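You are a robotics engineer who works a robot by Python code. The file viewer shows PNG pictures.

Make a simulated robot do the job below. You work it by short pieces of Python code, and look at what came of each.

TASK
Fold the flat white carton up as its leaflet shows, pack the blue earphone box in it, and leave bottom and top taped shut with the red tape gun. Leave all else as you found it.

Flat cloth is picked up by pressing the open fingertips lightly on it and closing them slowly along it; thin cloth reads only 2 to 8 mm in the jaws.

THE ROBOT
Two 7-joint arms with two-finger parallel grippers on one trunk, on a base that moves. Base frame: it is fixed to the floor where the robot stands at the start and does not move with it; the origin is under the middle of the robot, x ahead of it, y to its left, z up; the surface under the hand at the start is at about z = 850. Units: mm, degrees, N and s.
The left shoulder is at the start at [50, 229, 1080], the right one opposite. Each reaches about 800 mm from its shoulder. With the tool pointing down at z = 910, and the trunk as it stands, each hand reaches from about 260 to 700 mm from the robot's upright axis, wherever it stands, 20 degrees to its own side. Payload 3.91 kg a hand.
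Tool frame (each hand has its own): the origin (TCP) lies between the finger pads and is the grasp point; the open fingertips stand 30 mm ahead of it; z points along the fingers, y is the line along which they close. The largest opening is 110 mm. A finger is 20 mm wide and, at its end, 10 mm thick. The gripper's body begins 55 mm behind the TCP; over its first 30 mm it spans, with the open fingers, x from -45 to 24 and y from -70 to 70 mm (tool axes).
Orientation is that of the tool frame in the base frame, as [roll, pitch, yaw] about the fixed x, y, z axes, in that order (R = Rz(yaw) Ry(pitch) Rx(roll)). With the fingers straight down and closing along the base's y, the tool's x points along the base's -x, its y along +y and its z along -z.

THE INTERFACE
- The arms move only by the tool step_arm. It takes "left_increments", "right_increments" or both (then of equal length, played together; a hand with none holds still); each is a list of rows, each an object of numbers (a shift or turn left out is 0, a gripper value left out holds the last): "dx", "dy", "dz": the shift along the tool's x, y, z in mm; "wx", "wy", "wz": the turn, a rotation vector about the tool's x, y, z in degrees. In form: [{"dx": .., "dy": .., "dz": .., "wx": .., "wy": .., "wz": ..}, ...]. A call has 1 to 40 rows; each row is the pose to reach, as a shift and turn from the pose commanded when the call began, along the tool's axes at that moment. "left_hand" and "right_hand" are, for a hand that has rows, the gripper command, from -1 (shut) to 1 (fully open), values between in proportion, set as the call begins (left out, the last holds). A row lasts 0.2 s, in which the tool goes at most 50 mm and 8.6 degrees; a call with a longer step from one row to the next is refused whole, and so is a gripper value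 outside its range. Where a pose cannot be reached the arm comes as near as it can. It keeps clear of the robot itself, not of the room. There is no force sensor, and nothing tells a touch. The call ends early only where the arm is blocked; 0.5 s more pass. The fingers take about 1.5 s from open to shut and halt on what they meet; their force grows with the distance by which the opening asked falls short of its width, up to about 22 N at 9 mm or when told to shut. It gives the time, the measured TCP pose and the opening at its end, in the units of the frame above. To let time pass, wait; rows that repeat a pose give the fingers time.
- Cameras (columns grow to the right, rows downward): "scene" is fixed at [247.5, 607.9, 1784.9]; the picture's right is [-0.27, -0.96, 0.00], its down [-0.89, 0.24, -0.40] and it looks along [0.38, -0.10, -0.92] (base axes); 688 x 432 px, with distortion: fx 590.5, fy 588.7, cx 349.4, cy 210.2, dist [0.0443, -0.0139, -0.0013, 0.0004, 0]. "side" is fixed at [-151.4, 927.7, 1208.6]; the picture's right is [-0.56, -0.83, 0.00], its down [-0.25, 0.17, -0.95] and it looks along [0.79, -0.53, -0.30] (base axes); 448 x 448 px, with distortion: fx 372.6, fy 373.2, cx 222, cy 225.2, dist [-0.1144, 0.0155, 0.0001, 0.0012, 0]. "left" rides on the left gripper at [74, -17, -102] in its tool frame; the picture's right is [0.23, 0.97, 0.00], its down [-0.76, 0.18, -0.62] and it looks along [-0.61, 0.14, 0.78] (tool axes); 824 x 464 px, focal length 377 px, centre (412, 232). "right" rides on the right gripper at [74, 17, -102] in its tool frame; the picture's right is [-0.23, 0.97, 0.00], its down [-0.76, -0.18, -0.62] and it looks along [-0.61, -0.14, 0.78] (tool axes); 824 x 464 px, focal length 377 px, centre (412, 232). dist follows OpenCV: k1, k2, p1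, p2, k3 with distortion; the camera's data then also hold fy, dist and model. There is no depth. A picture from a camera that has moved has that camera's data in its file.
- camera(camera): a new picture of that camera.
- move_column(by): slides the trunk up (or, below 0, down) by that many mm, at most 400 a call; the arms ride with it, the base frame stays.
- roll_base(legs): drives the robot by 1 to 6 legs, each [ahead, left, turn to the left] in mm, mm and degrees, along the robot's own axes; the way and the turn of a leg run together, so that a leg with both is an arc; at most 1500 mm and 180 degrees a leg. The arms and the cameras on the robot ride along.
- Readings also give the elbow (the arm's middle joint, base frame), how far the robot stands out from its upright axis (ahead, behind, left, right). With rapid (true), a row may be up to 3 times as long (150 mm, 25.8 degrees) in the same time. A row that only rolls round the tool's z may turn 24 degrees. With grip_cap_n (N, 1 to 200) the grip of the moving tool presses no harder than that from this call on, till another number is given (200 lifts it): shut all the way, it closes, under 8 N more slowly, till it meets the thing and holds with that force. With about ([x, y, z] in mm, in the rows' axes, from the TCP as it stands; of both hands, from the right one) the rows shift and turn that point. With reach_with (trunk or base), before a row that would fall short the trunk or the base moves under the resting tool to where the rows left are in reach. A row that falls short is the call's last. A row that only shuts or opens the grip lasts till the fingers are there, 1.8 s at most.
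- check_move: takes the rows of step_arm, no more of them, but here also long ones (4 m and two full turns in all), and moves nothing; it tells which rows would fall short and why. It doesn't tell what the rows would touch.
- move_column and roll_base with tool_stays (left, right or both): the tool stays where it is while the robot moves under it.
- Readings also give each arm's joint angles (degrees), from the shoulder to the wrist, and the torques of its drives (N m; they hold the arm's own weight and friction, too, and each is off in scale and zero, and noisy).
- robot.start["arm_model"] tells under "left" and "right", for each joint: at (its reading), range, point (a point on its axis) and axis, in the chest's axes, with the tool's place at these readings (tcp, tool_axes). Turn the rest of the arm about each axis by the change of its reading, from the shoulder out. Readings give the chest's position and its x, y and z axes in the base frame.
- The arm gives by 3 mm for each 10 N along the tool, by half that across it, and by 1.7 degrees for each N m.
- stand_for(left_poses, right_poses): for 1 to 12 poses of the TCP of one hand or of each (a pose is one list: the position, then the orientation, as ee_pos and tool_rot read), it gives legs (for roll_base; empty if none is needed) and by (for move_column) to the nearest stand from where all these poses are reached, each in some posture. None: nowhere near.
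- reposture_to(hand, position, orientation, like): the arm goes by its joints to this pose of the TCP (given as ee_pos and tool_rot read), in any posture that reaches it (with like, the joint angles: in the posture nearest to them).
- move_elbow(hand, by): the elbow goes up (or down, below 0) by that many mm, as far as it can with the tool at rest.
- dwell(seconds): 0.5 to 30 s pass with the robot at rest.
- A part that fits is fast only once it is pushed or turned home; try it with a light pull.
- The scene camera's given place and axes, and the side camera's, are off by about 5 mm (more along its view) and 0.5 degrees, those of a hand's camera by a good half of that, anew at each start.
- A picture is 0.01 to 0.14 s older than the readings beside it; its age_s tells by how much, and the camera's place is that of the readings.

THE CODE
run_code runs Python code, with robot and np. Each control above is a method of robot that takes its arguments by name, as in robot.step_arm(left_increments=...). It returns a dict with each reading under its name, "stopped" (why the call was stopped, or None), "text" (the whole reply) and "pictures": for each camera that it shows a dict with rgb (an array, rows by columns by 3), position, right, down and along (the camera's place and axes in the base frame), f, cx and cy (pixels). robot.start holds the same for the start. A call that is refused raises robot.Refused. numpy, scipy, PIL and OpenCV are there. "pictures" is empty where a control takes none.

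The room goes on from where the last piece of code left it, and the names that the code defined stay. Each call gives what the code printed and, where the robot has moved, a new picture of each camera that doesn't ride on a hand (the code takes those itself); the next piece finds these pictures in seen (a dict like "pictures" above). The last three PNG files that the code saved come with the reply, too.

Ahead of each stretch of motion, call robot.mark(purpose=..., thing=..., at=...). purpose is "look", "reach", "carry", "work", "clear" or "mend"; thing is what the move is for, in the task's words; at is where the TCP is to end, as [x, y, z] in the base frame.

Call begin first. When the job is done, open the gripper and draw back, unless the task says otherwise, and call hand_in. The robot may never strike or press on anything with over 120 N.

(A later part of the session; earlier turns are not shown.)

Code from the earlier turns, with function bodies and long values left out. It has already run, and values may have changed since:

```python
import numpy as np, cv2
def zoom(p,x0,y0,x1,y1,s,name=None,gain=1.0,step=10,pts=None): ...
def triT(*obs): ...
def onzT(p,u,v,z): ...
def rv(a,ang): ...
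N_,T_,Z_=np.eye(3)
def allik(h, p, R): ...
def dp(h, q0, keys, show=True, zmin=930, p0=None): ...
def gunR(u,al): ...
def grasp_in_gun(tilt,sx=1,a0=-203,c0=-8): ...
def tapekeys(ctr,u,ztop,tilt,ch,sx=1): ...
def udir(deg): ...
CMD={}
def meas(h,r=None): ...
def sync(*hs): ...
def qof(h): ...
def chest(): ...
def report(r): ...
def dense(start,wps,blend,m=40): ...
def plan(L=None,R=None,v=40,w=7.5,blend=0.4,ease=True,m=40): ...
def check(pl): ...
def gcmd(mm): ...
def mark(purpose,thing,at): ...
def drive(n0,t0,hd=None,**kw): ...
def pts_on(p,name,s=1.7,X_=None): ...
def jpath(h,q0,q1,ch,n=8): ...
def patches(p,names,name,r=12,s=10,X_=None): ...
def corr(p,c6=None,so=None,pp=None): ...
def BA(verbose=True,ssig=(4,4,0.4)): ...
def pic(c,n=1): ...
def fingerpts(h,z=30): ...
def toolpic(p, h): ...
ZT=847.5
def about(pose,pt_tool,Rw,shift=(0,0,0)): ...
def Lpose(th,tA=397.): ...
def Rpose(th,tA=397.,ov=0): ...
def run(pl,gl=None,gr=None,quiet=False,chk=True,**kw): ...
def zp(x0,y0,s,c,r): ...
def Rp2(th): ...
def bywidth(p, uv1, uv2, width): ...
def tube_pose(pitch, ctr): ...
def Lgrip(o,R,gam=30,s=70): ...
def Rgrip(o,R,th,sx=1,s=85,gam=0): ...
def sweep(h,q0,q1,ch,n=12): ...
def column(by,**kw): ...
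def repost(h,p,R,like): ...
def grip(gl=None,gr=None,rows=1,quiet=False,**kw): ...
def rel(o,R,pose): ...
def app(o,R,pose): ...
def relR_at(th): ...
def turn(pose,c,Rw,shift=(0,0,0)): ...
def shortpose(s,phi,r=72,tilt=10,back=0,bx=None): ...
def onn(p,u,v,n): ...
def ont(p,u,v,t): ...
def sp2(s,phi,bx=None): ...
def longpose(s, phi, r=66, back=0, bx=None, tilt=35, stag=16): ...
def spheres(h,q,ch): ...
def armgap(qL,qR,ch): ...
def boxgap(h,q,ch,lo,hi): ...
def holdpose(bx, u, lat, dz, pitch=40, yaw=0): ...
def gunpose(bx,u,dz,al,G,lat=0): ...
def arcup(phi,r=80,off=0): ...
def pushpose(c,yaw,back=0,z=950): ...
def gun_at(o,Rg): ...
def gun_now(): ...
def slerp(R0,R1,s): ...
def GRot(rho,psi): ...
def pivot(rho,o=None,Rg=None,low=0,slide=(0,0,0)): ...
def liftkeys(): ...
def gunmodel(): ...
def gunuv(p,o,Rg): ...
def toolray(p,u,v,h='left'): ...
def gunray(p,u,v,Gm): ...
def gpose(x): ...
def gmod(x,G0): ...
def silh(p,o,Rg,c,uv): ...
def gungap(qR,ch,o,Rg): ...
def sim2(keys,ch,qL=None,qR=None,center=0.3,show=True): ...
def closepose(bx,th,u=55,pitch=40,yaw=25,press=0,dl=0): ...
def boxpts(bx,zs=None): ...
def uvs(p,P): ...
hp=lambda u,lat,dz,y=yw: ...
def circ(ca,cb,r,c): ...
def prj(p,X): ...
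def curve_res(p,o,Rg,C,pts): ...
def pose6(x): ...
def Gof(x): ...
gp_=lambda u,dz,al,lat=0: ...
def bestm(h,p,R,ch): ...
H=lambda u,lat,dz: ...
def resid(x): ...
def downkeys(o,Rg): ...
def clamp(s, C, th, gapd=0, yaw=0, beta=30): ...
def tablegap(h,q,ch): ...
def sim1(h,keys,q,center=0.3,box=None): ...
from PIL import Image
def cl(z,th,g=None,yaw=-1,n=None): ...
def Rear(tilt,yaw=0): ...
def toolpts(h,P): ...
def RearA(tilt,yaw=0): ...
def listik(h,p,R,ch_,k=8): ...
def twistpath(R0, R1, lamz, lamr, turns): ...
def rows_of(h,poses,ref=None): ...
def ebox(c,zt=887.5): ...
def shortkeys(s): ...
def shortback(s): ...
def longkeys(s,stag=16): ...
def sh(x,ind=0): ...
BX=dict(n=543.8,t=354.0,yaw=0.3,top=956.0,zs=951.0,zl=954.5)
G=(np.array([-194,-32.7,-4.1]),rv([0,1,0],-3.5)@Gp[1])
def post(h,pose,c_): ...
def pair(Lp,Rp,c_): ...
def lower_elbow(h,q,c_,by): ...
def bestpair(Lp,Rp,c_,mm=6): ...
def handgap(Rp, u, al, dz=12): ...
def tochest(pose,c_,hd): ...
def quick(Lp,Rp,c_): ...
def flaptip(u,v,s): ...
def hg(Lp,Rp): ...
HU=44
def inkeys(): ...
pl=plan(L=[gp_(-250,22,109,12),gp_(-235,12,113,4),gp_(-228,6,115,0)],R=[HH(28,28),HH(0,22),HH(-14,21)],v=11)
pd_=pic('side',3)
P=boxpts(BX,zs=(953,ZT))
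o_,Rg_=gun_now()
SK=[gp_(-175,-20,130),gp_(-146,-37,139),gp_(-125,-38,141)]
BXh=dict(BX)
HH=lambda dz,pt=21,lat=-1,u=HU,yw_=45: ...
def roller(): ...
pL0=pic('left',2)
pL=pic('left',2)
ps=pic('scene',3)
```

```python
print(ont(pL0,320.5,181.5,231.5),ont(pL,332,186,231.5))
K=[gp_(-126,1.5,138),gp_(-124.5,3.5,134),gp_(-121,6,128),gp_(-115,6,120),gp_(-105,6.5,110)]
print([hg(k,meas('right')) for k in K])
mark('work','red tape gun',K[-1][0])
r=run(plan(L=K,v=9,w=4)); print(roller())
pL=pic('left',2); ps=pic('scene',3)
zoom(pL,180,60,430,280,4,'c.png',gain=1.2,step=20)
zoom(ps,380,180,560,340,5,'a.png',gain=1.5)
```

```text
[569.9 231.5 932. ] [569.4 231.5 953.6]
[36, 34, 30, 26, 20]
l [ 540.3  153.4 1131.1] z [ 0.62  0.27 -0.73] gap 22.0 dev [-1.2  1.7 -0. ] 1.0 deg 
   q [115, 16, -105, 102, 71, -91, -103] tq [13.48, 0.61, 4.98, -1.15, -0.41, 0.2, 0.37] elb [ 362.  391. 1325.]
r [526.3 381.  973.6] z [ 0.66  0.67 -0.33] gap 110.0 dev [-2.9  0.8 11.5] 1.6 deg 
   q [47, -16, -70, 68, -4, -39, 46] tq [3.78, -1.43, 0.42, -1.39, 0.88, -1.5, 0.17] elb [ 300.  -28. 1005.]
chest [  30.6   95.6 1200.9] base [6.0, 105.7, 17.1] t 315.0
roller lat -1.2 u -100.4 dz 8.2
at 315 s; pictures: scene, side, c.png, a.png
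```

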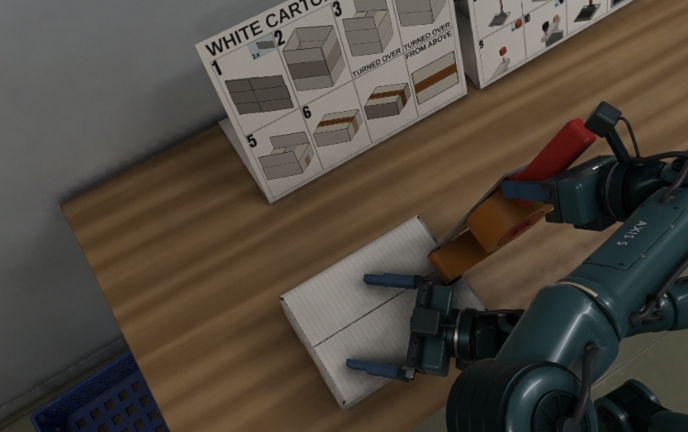

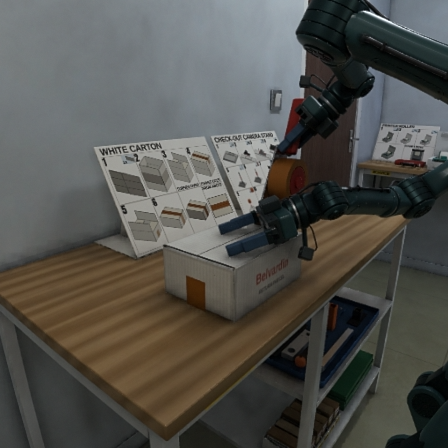

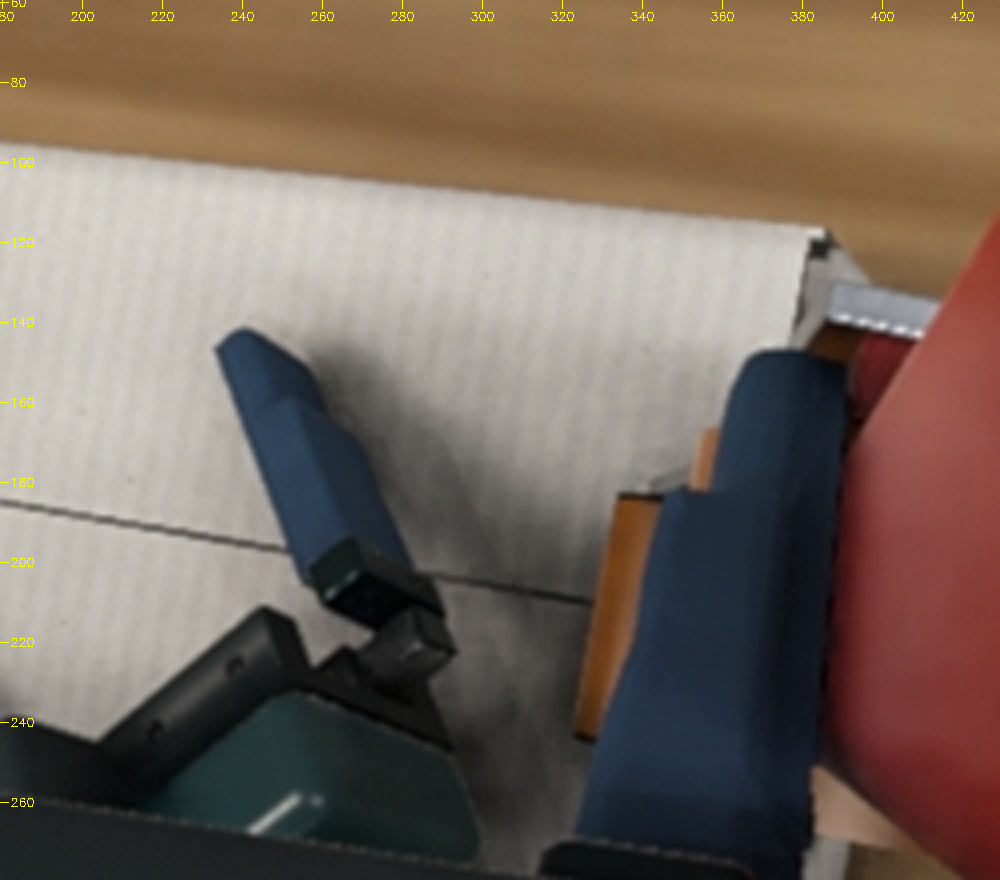

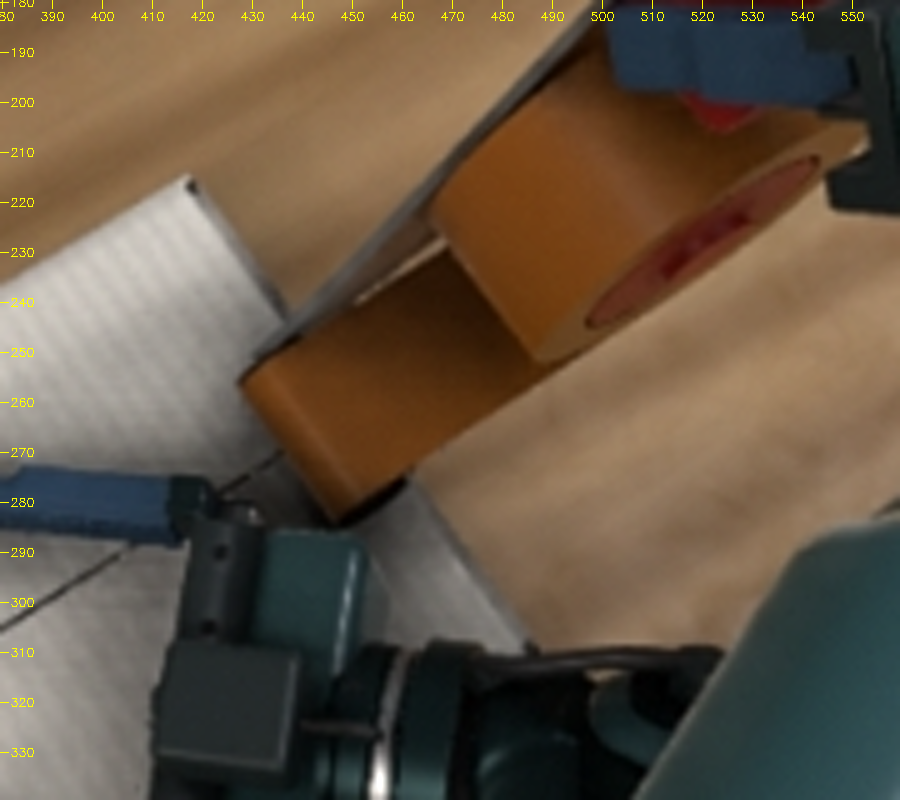

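```python
pd_=pic('side',4); pR_=pic('right',2)
zoom(pd_,240,170,320,240,10,'b.png',gain=1.8)
Image.fromarray(pR_['rgb']).save('a.png')
K2L=[gp_(-104,6,103),gp_(-103,6,98),gp_(-103,6,97),gp_(-103,6,96)]
HN=lambda dz,lat=-58,u=24: holdpose(BX,u,lat,dz,21,45)
K2R=[HH(-2),holdpose(BX,HU+2,-8,22,22,45),holdpose(BX,30,-52,22,22,45),HN(8)]
sim2([('k%d'%i,a,b) for i,(a,b) in enumerate(zip(K2L,K2R))],chest()); print([hg(a,b) for a,b in zip(K2L,K2R)])
qL,qR,_=sim2([('a',gp_(-103,9,96),HN(0)),('b',gp_(-60,9,88),None),('c',gp_(0,9,80),None),('d',gp_(60,9,72),None),('e',gp_(100,9,68),None),('f',gp_(117,9,66),None),('g',gp_(127,6,45),None),('h',gp_(130,-45,40),None)],chest())
```

```text
k0      L [ 115   24 -103  106   71  -87 -102] m28 e0 R [ 50 -16 -72  68  -1 -40  47] m7 e0 arm (101, (14, 9)) gun (20, (0, 11)) Relb [ 307  -29 1016]
k1      L [ 115   29 -101  109   71  -84 -102] m31 e0 R [ 52 -16 -73  70   2 -45  48] m7 e0 arm (83, (14, 9)) gun (30, (3, 11)) Relb [ 316  -27 1028]
k2      L [ 114   30 -100  109   71  -83 -102] m32 e0 R [ 49 -12 -76  83  -2 -53  51] m11 e0 arm (102, (14, 9)) gun (46, (3, 11)) Relb [ 309  -48 1009]
k3      L [ 114   32  -99  110   71  -83 -103] m32 e0 R [ 47 -11 -77  84  -5 -52  54] m12 e0 arm (117, (14, 9)) gun (45, (3, 11)) Relb [ 305  -57 1000]
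[21, 40, 49, 41]
a       L [ 115   31 -100  110   72  -83 -103] m32 e0 R [ 42 -12 -74  83  -7 -50  48] m11 e0 arm (125, (14, 9)) gun (45, (3, 11)) Relb [287 -52 983]
b       L [ 112   48  -96  115   73  -76 -110] m29 e0 R [ 44 -11 -75  83  -7 -50  51] m12 e0 arm (123, (14, 9)) gun (28, (3, 11)) Relb [293 -55 988]
c       L [ 108   65  -92  114   79  -69 -124] m29 e0 R [ 45 -11 -77  83  -7 -51  53] m12 e0 arm (128, (14, 14)) gun (23, (0, 17)) Relb [298 -56 993]
d       L [ 103   77  -87  107   91  -63 -142] m30 e0 R [ 46 -11 -78  83  -6 -51  54] m12 e0 arm (147, (17, 14)) gun (23, (0, 17)) Relb [302 -57 996]
e       L [ 100   81  -84  100   99  -62 -154] m18 e0 R [ 47 -10 -78  83  -6 -51  55] m13 e0 arm (193, (17, 17)) gun (59, (3, 17)) Relb [303 -58 998]
f       L [  97   83  -82   96  104  -62 -160] m12 e0 R [ 47 -10 -79  83  -6 -51  55] m13 e0 arm (206, (17, 17)) gun (72, (3, 17)) Relb [305 -58 999]
g       L [  78   83  -71   74  134  -63 -172] m0 e40 R [ 48 -10 -79  83  -6 -51  56] m13 e0 arm (219, (17, 17)) gun (82, (3, 17)) Relb [ 307  -59 1002]
h       L [  42   78  -38   66  136  -65 -172] m0 e66 R [ 49 -10 -80  83  -6 -51  57] m13 e0 arm (226, (17, 17)) gun (86, (0, 17)) Relb [ 309  -59 1004]
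at 315 s; pictures: b.png, a.png
```

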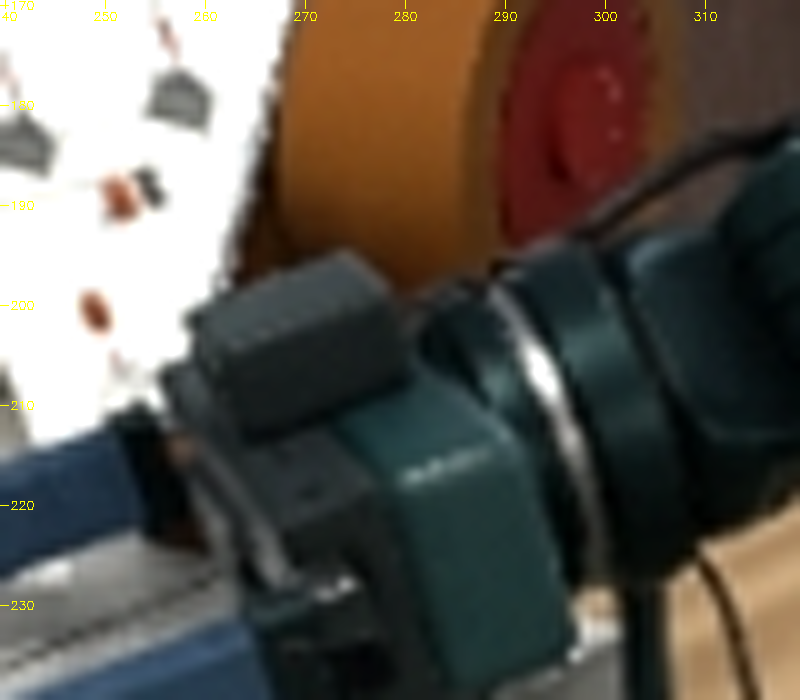

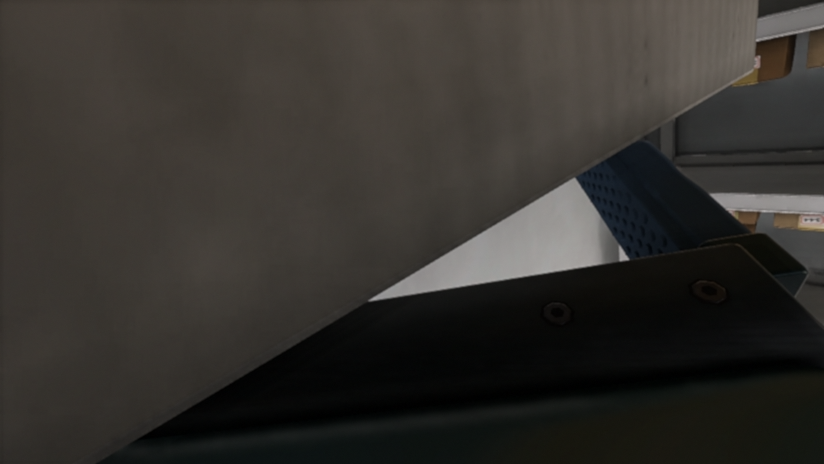

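```python
mark('reach','white carton',HN(0)[0])
r=run(plan(L=[gp_(-103.5,5.5,101),gp_(-102.5,5,97)],R=[HH(-6),holdpose(BX,HU,-6,16,21.5,45)],v=9,w=4)); print(roller())
pL=pic('left',2); ps=pic('scene',3); pd_=pic('side',3)
zoom(pL,130,60,430,280,3.5,'c.png',gain=1.2,step=20)
zoom(pd_,150,170,320,290,6,'b.png',gain=1.5)
```

```text
l [ 542.8  197.  1150.6] z [ 0.63  0.11 -0.77] gap 22.1 dev [1.  1.8 3.5] 1.3 deg 
   q [115, 30, -101, 110, 71, -84, -102] tq [10.58, 0.05, 4.1, -1.03, 0.09, 0.31, 0.35] elb [ 336.  463. 1316.]
r [522.8 381.1 989.5] z [ 0.66  0.66 -0.36] gap 110.0 dev [-1.4  0.3 -0.3] 0.3 deg 
   q [49, -16, -71, 70, -1, -44, 46] tq [11.22, -7.54, 4.28, 4.36, -0.53, 0.69, 0.15] elb [ 308.  -26. 1018.]
chest [  32.3   96.5 1203.7] base [6.0, 105.7, 17.1] t 316.7
roller lat 1.3 u -96.4 dz 9.9
at 317 s; pictures: scene, side, c.png, b.png
```

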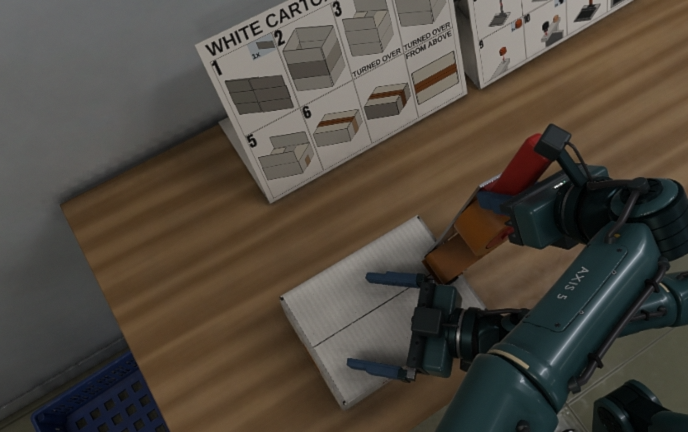

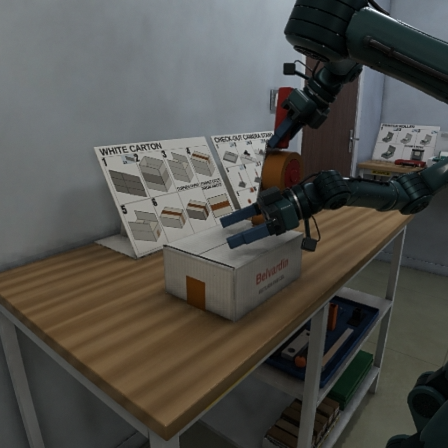

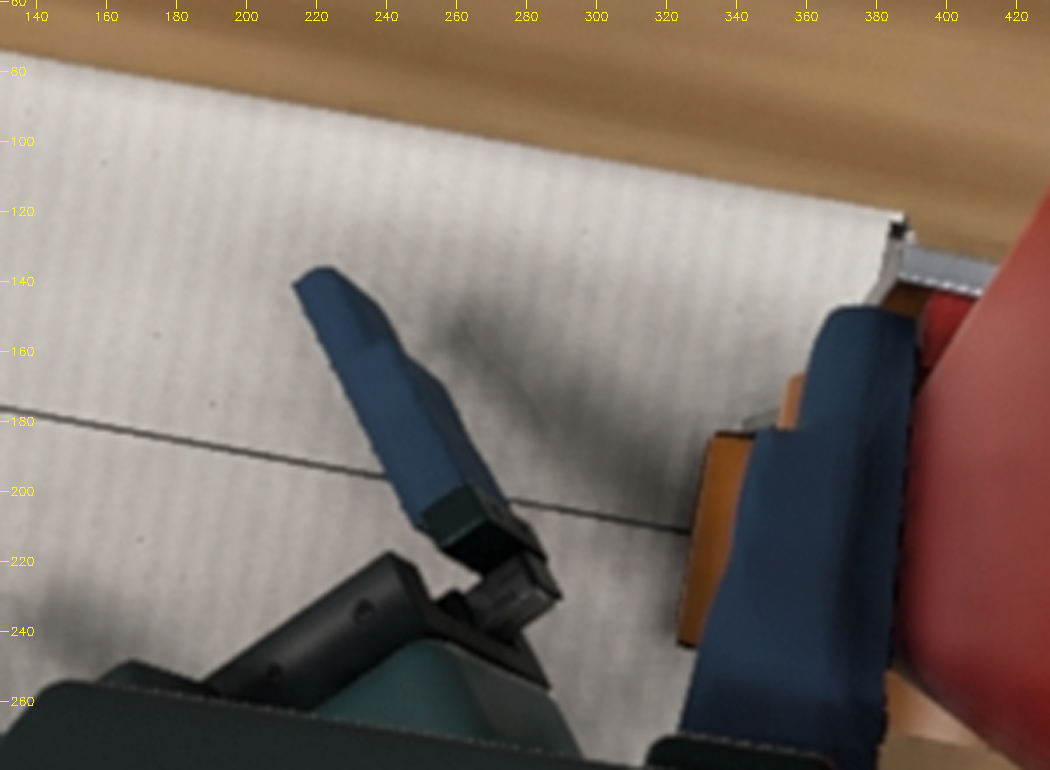

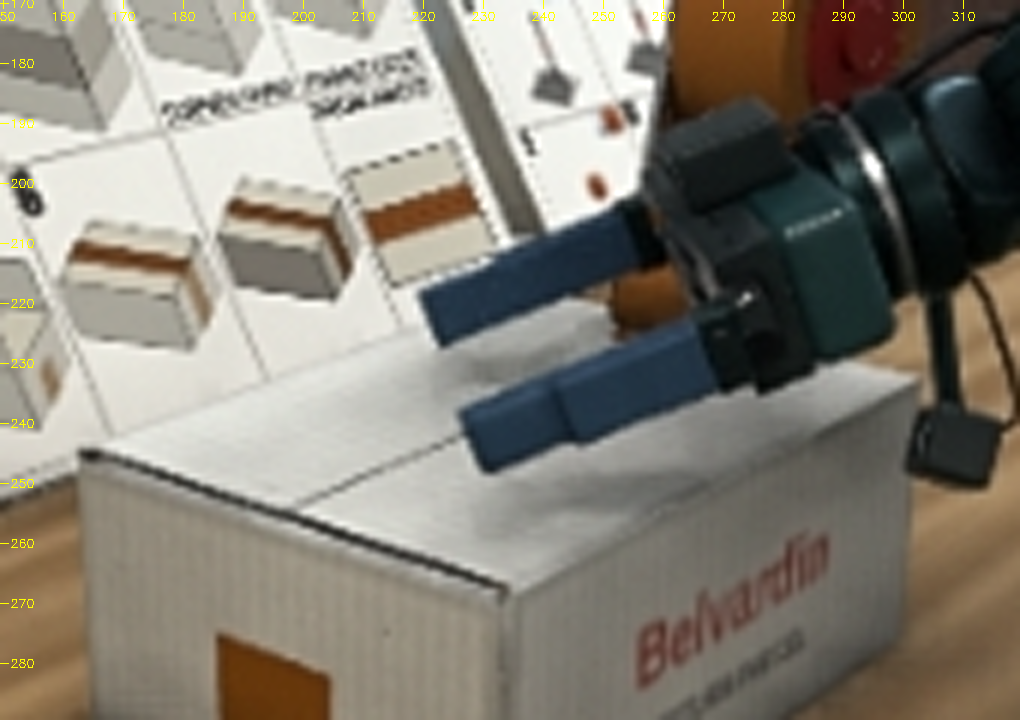

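```python
r=run(plan(R=[holdpose(BX,28,-52,18,21,45),HN(4),HN(-13)],v=11),gr=22)
K=[gp_(-60,6,88),gp_(0,6.5,80),gp_(55,6.5,73),gp_(100,6,68)]
mark('work','red tape gun',K[-1][0])
r=run(plan(L=K,v=16,w=3)); print(roller())
pL=pic('left',2); ps=pic('scene',3); pd_=pic('side',3)
zoom(pL,180,60,480,280,3.5,'c.png',gain=1.2,step=20)
zoom(pd_,150,150,320,290,6,'b.png',gain=1.5)
zoom(ps,270,180,560,420,4,'a.png',gain=1.3)
```

```text
l [ 542.3  196.7 1150.5] z [ 0.63  0.11 -0.77] gap 22.1 dev [0.5 1.5 3.4] 1.4 deg 
   q [114, 30, -101, 110, 71, -84, -102] tq [11.42, -0.57, 4.54, -1.02, 0.11, 0.31, 0.44] elb [ 336.  465. 1318.]
r [468.8 363.1 973.3] z [ 0.66  0.67 -0.33] gap 21.9 dev [-3.1  2.  12.7] 1.8 deg 
   q [41, -12, -74, 83, -10, -48, 49] tq [1.48, -1.49, -0.53, -2.67, 1.43, -1.56, 0.27] elb [281. -53. 980.]
chest [  32.2   94.4 1204.4] base [6.0, 105.7, 17.1] t 319.0
l [ 544.1  497.6 1154.1] z [ 0.62 -0.31 -0.72] gap 22.2 dev [0.  1.4 2.5] 0.5 deg 
   q [105, 82, -91, 99, 101, -60, -156] tq [6.19, -3.0, 4.28, 0.08, -0.48, -0.03, -0.27] elb [ 144.  628. 1217.]
r [468.5 363.5 973.3] z [ 0.67  0.67 -0.33] gap 21.9 dev [-3.4  2.4 12.7] 1.9 deg 
   q [41, -12, -74, 83, -10, -48, 50] tq [2.51, -1.16, -0.51, -2.15, 1.23, -1.45, 0.21] elb [284. -53. 980.]
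chest [  32.2   94.3 1204.4] base [5.9, 105.7, 17.1] t 323.6
roller lat 0.5 u 99.9 dz 8.8
at 324 s; pictures: scene, side, c.png, b.png, a.png
```

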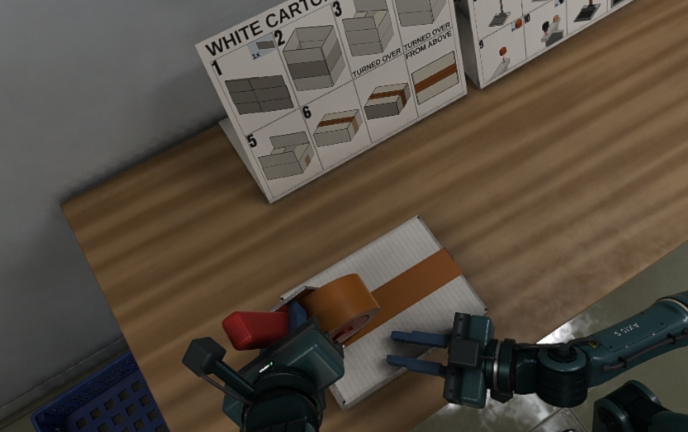

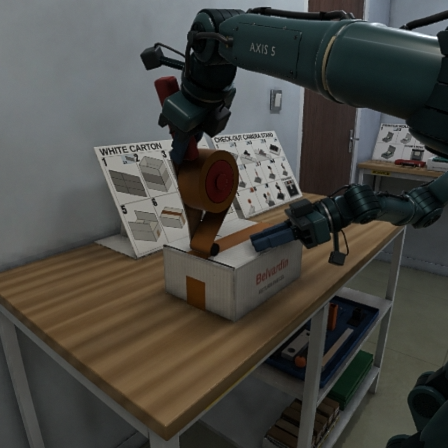

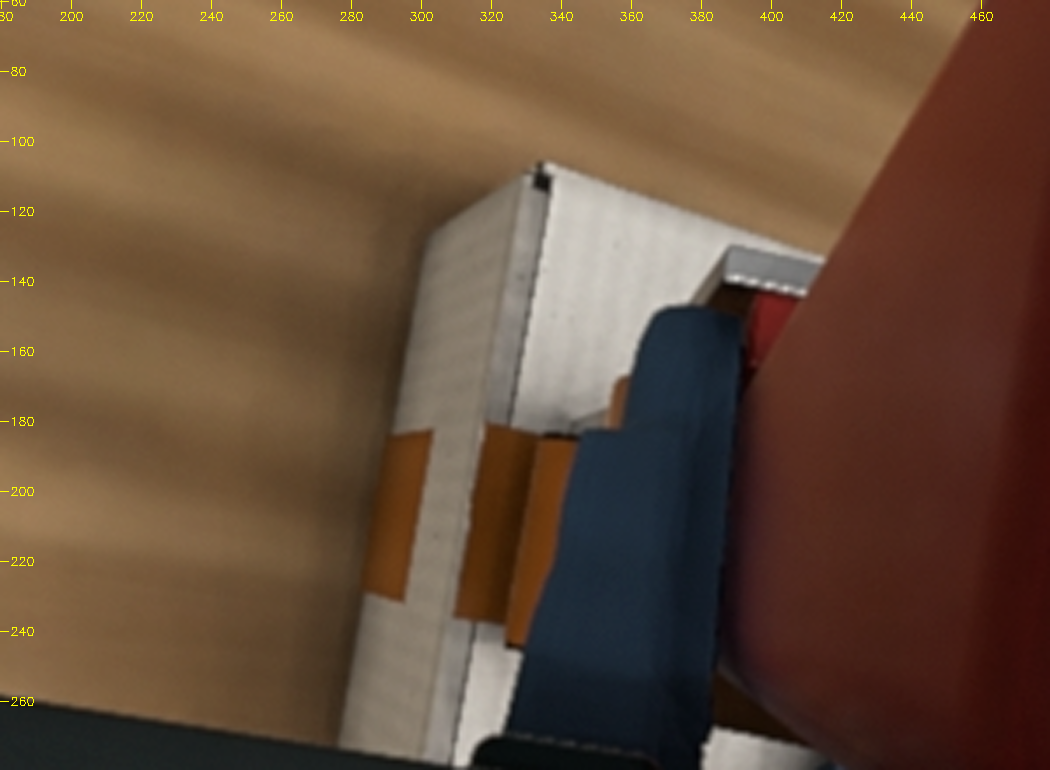

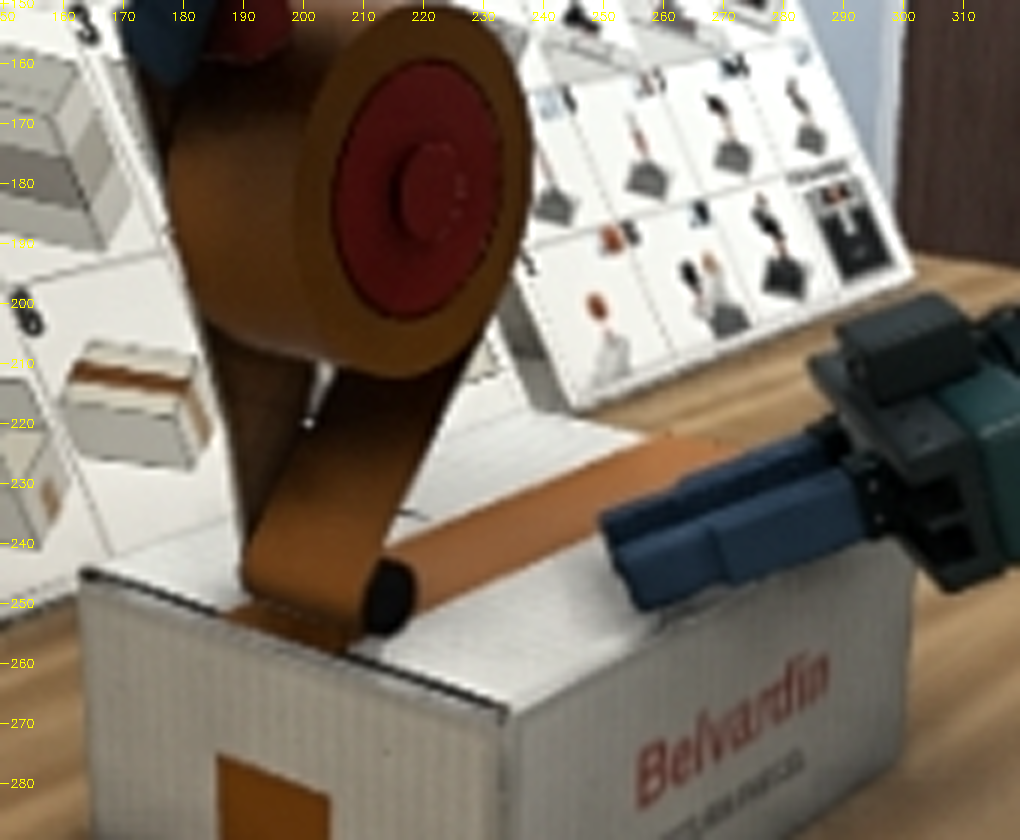

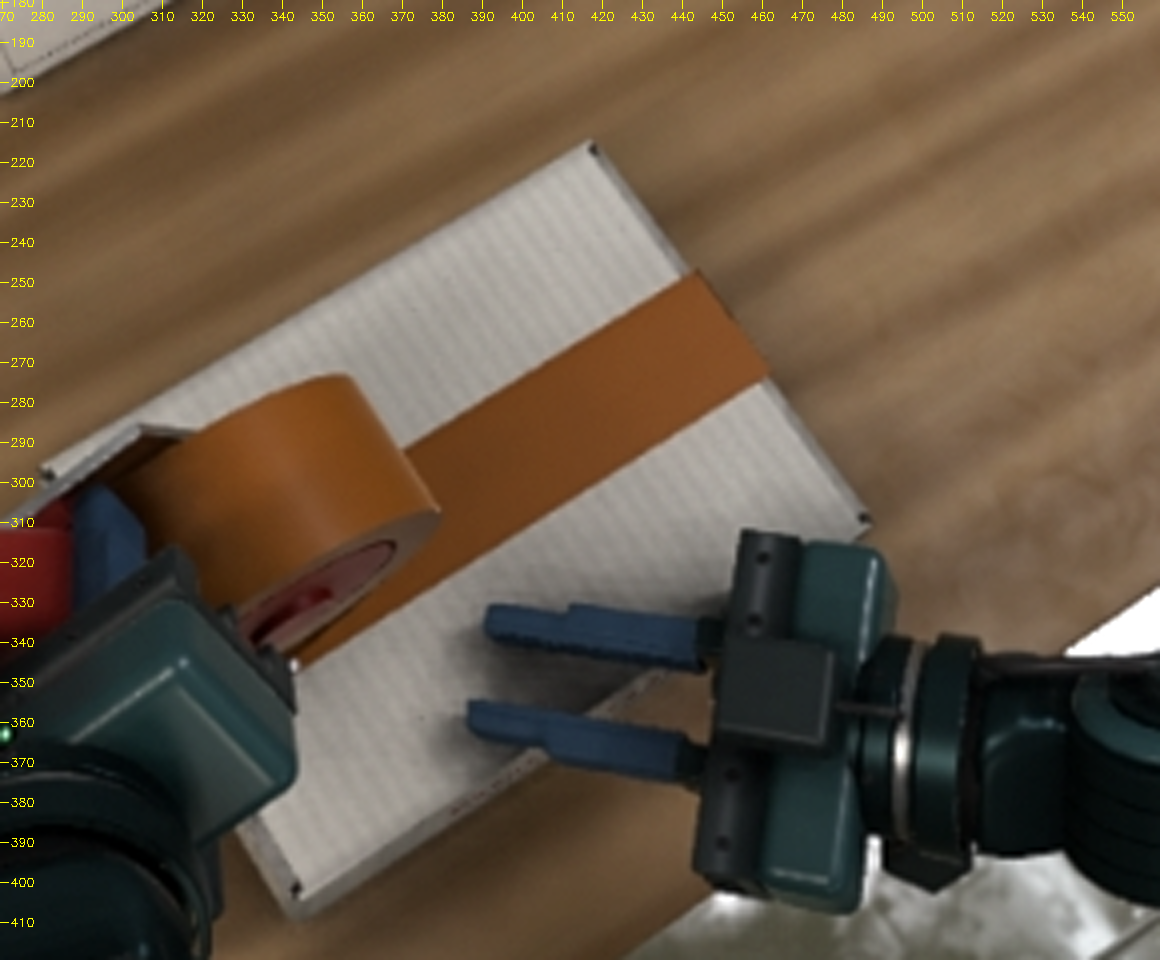

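```python
r=drive(33,238,tool_stays='both'); sync(); report(r); print(roller())
FK=[gp_(112,6,67),gp_(118,6,64),gp_(123,6.5,56),gp_(127,4.5,45),gp_(130.5,.5,42),gp_(131.5,-5.5,40.5),gp_(124.5,-9,40),gp_(124.5,-48,40),gp_(125,-49,47),gp_(127,-49,54),gp_(145,-44,57),gp_(162,-16,62)]
_=sim2([('f%d'%i,k,None) for i,k in enumerate(FK)],chest())
ps=pic('scene',3); pL=pic('left',2)
print([onzT(ps,u,v,951).tolist() for u,v in [(344,402),(485.5,309),(418,216.5),(281.5,298)]])
zoom(ps,270,180,560,420,4,'a.png',gain=1.3,pts=[(344,402),(485.5,309),(418,216.5),(281.5,298)])
zoom(pL,180,60,480,280,3.5,'c.png',gain=1.2,step=20)
```

```text
l [ 545.4  500.5 1154.1] z [ 0.62 -0.31 -0.72] gap 22.2 dev [0. 0. 0.] 0.0 deg 
   q [109, 70, -96, 113, 86, -56, -126] tq [7.64, -3.07, 3.95, -0.61, -0.24, -0.22, -0.39] elb [ 200.  753. 1246.]
r [471.1 364.9 973.4] z [ 0.67  0.67 -0.33] gap 21.9 dev [0. 0. 0.] 0.0 deg 
   q [39, 14, -71, 108, -3, -48, 47] tq [2.55, 1.52, -0.99, -2.51, 1.32, -1.6, 0.19] elb [277. -45. 970.]
chest [  28.8  234.8 1204.2] base [-42.0, 229.6, 17.2] t 327.0
roller lat 2.0 u 102.6 dz 8.9
f0      L [ 107   71  -94  112   87  -57 -128] m32 e0 R [ 39  14 -71 108  -3 -48  47] m36 e0 arm (199, (17, 17)) gun (66, (3, 17)) Relb [275 -49 970]
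f1      L [ 103   74  -91  111   91  -55 -132] m33 e0 R [ 39  14 -71 108  -3 -48  47] m36 e0 arm (207, (17, 17)) gun (72, (3, 17)) Relb [275 -48 969]
f2      L [  98   79  -88  107  102  -50 -142] m30 e0 R [ 39  14 -71 108  -3 -48  47] m36 e0 arm (221, (17, 17)) gun (83, (3, 17)) Relb [275 -48 969]
f3      L [  89   83  -86  100  121  -44 -159] m13 e0 R [ 38  13 -71 108  -3 -48  47] m36 e0 arm (236, (17, 17)) gun (89, (0, 17)) Relb [274 -48 969]
f4      L [  84   84  -83   98  128  -43 -166] m6 e0 R [ 38  13 -71 108  -3 -48  47] m36 e0 arm (240, (17, 17)) gun (93, (0, 17)) Relb [274 -48 969]
f5      L [  79   84  -80   97  131  -43 -169] m3 e0 R [ 38  13 -71 108  -3 -48  46] m36 e0 arm (240, (17, 17)) gun (95, (0, 17)) Relb [274 -48 968]
f6      L [  75   84  -76   97  131  -42 -169] m3 e0 R [ 38  13 -71 108  -3 -48  46] m36 e0 arm (233, (17, 17)) gun (89, (0, 17)) Relb [273 -48 968]
f7      L [  65   83  -71   96  133  -38 -172] m0 e9 R [ 38  13 -71 108  -3 -48  46] m36 e0 arm (218, (17, 17)) gun (88, (3, 17)) Relb [273 -48 968]
f8      L [  67   82  -70  102  116  -39 -160] m12 e0 R [ 38  13 -71 108  -3 -48  46] m36 e0 arm (207, (17, 17)) gun (83, (3, 17)) Relb [273 -47 968]
f9      L [  70   80  -69  106  101  -43 -148] m24 e0 R [ 38  13 -71 108  -3 -48  46] m36 e0 arm (196, (17, 17)) gun (76, (2, 17)) Relb [273 -47 967]
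f10     L [  71   80  -67  106   99  -47 -147] m25 e0 R [ 38  13 -70 108  -3 -48  46] m36 e0 arm (208, (17, 17)) gun (88, (2, 17)) Relb [272 -47 967]
f11     L [  76   79  -64  106   94  -56 -144] m28 e0 R [ 38  13 -70 108  -3 -48  46] m36 e0 arm (227, (17, 17)) gun (104, (3, 17)) Relb [272 -47 967]
[[463.7, 474.0, 951.0], [461.5, 235.9, 951.0], [629.7, 234.5, 951.0], [631.8, 472.9, 951.0]]
at 327 s; pictures: scene, side, a.png, c.png
```

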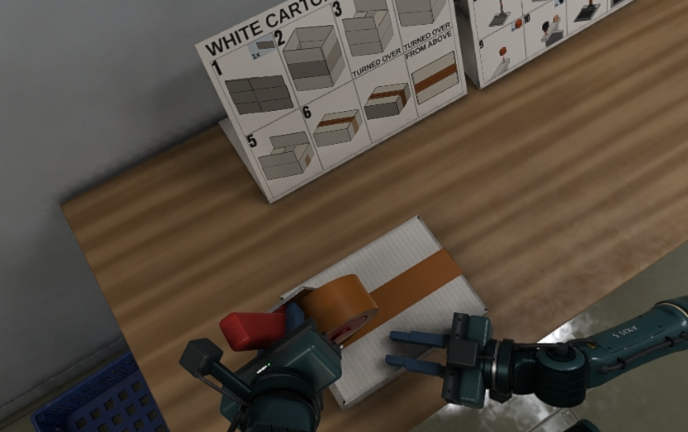

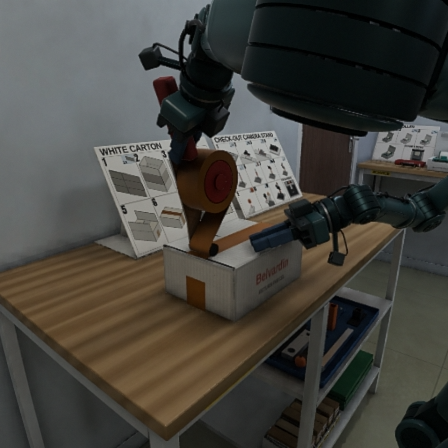

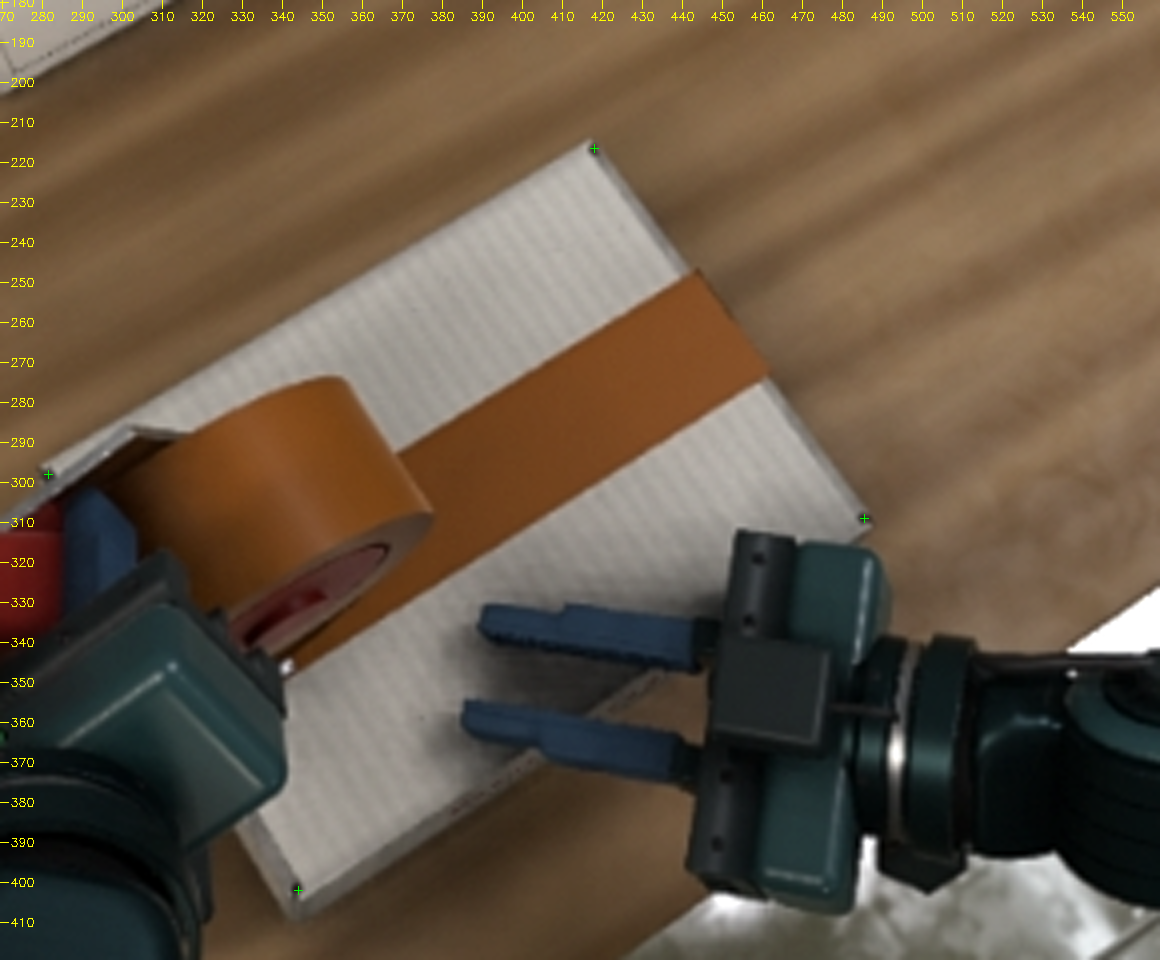

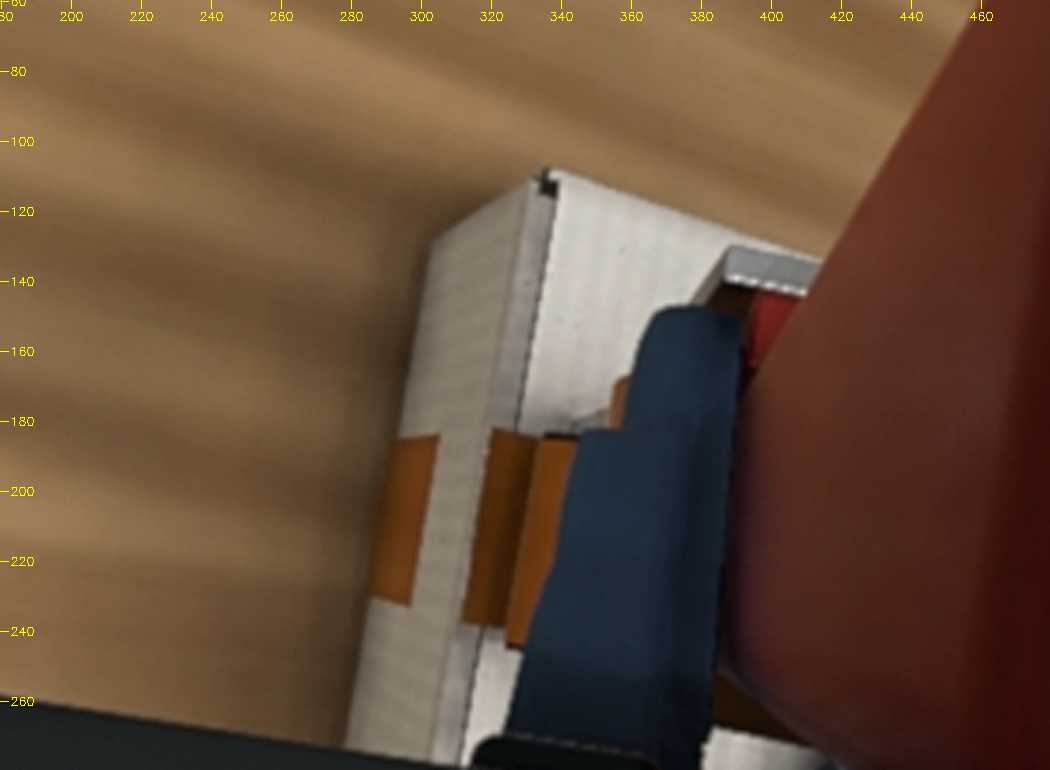

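```python
c=check(plan(L=FK,v=12,w=5))
pH=holdpose(BX,26,-56.5,-13,21,45)
print(meas('right')[0].round(1),pH[0].round(1))
if 'every row is in reach' in c['text']:
    r=run(plan(L=[gp_(108,6,67.5,0.5),gp_(114,6,66)],R=[holdpose(BX,26,-56.5,-9,21,45),pH],v=7)); print(roller())
```

```text
check (23 rows): every row is in reach
[471.1 364.9 973.4] [473.4 363.1 960.6]
l [ 543.4  517.7 1153.4] z [ 0.63 -0.32 -0.71] gap 22.2 dev [-0.7  0.8  3.4] 0.5 deg 
   q [108, 72, -95, 112, 89, -55, -129] tq [7.72, -2.28, 4.51, -0.42, -0.31, -0.03, -0.2] elb [ 188.  753. 1237.]
r [472.6 365.6 973.2] z [ 0.67  0.67 -0.32] gap 21.9 dev [-0.8  2.5 12.6] 2.3 deg 
   q [38, 14, -71, 108, -4, -47, 47] tq [0.86, 2.11, -1.66, -3.02, 1.38, -1.99, 0.2] elb [276. -48. 973.]
chest [  28.8  234.6 1204.3] base [-42.0, 229.6, 17.2] t 328.3
roller lat 0.3 u 114.3 dz 9.5
at 328 s; pictures: scene, side
```

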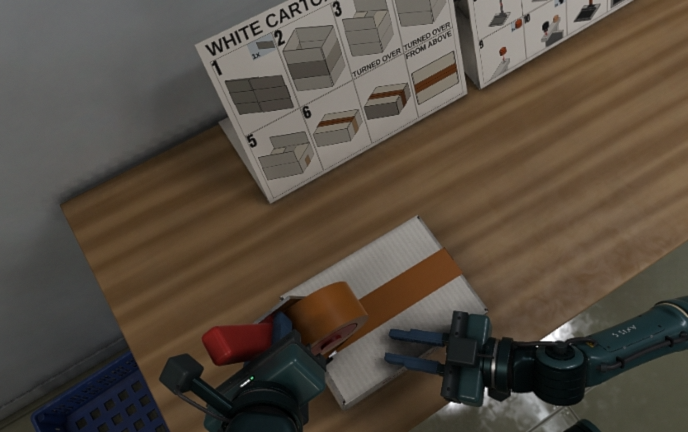

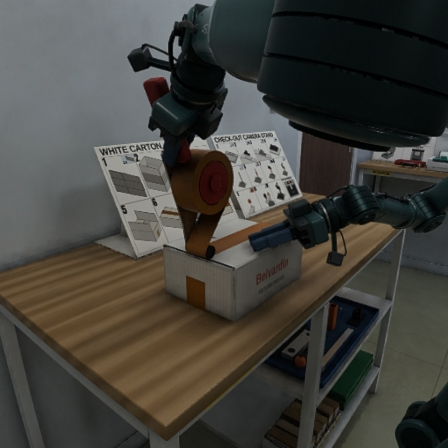

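```python
mark('work','red tape gun',FK[7][0])
r=run(plan(L=FK[1:7],v=11,w=4,blend=0.3)); print(roller())
pL=pic('left',2); pd_=pic('side',3)
zoom(pL,200,60,500,300,3.5,'c.png',gain=1.3,step=20,pts=[(335,183),(324,244)])
zoom(pd_,120,170,290,330,6,'b.png',gain=1.8)
```

```text
l [ 542.6  610.1 1091.7] z [ 0.62 -0.58 -0.52] gap 22.1 dev [-2.3  4.2 -2.6] 2.1 deg 
   q [92, 84, -94, 98, 130, -40, -169] tq [10.15, -2.85, 7.72, 1.97, 1.48, 0.51, 0.75] elb [ 129.  768. 1205.]
r [472.8 365.3 973.8] z [ 0.67  0.67 -0.32] gap 21.9 dev [-0.6  2.3 13.2] 2.1 deg 
   q [39, 14, -71, 108, -3, -48, 47] tq [1.27, 2.33, -2.27, -3.69, 1.56, -2.11, 0.15] elb [275. -46. 969.]
chest [  28.9  235.9 1205.1] base [-42.0, 229.6, 17.2] t 331.2
roller lat -1.2 u 134.2 dz -16.0
at 331 s; pictures: scene, side, c.png, b.png
```

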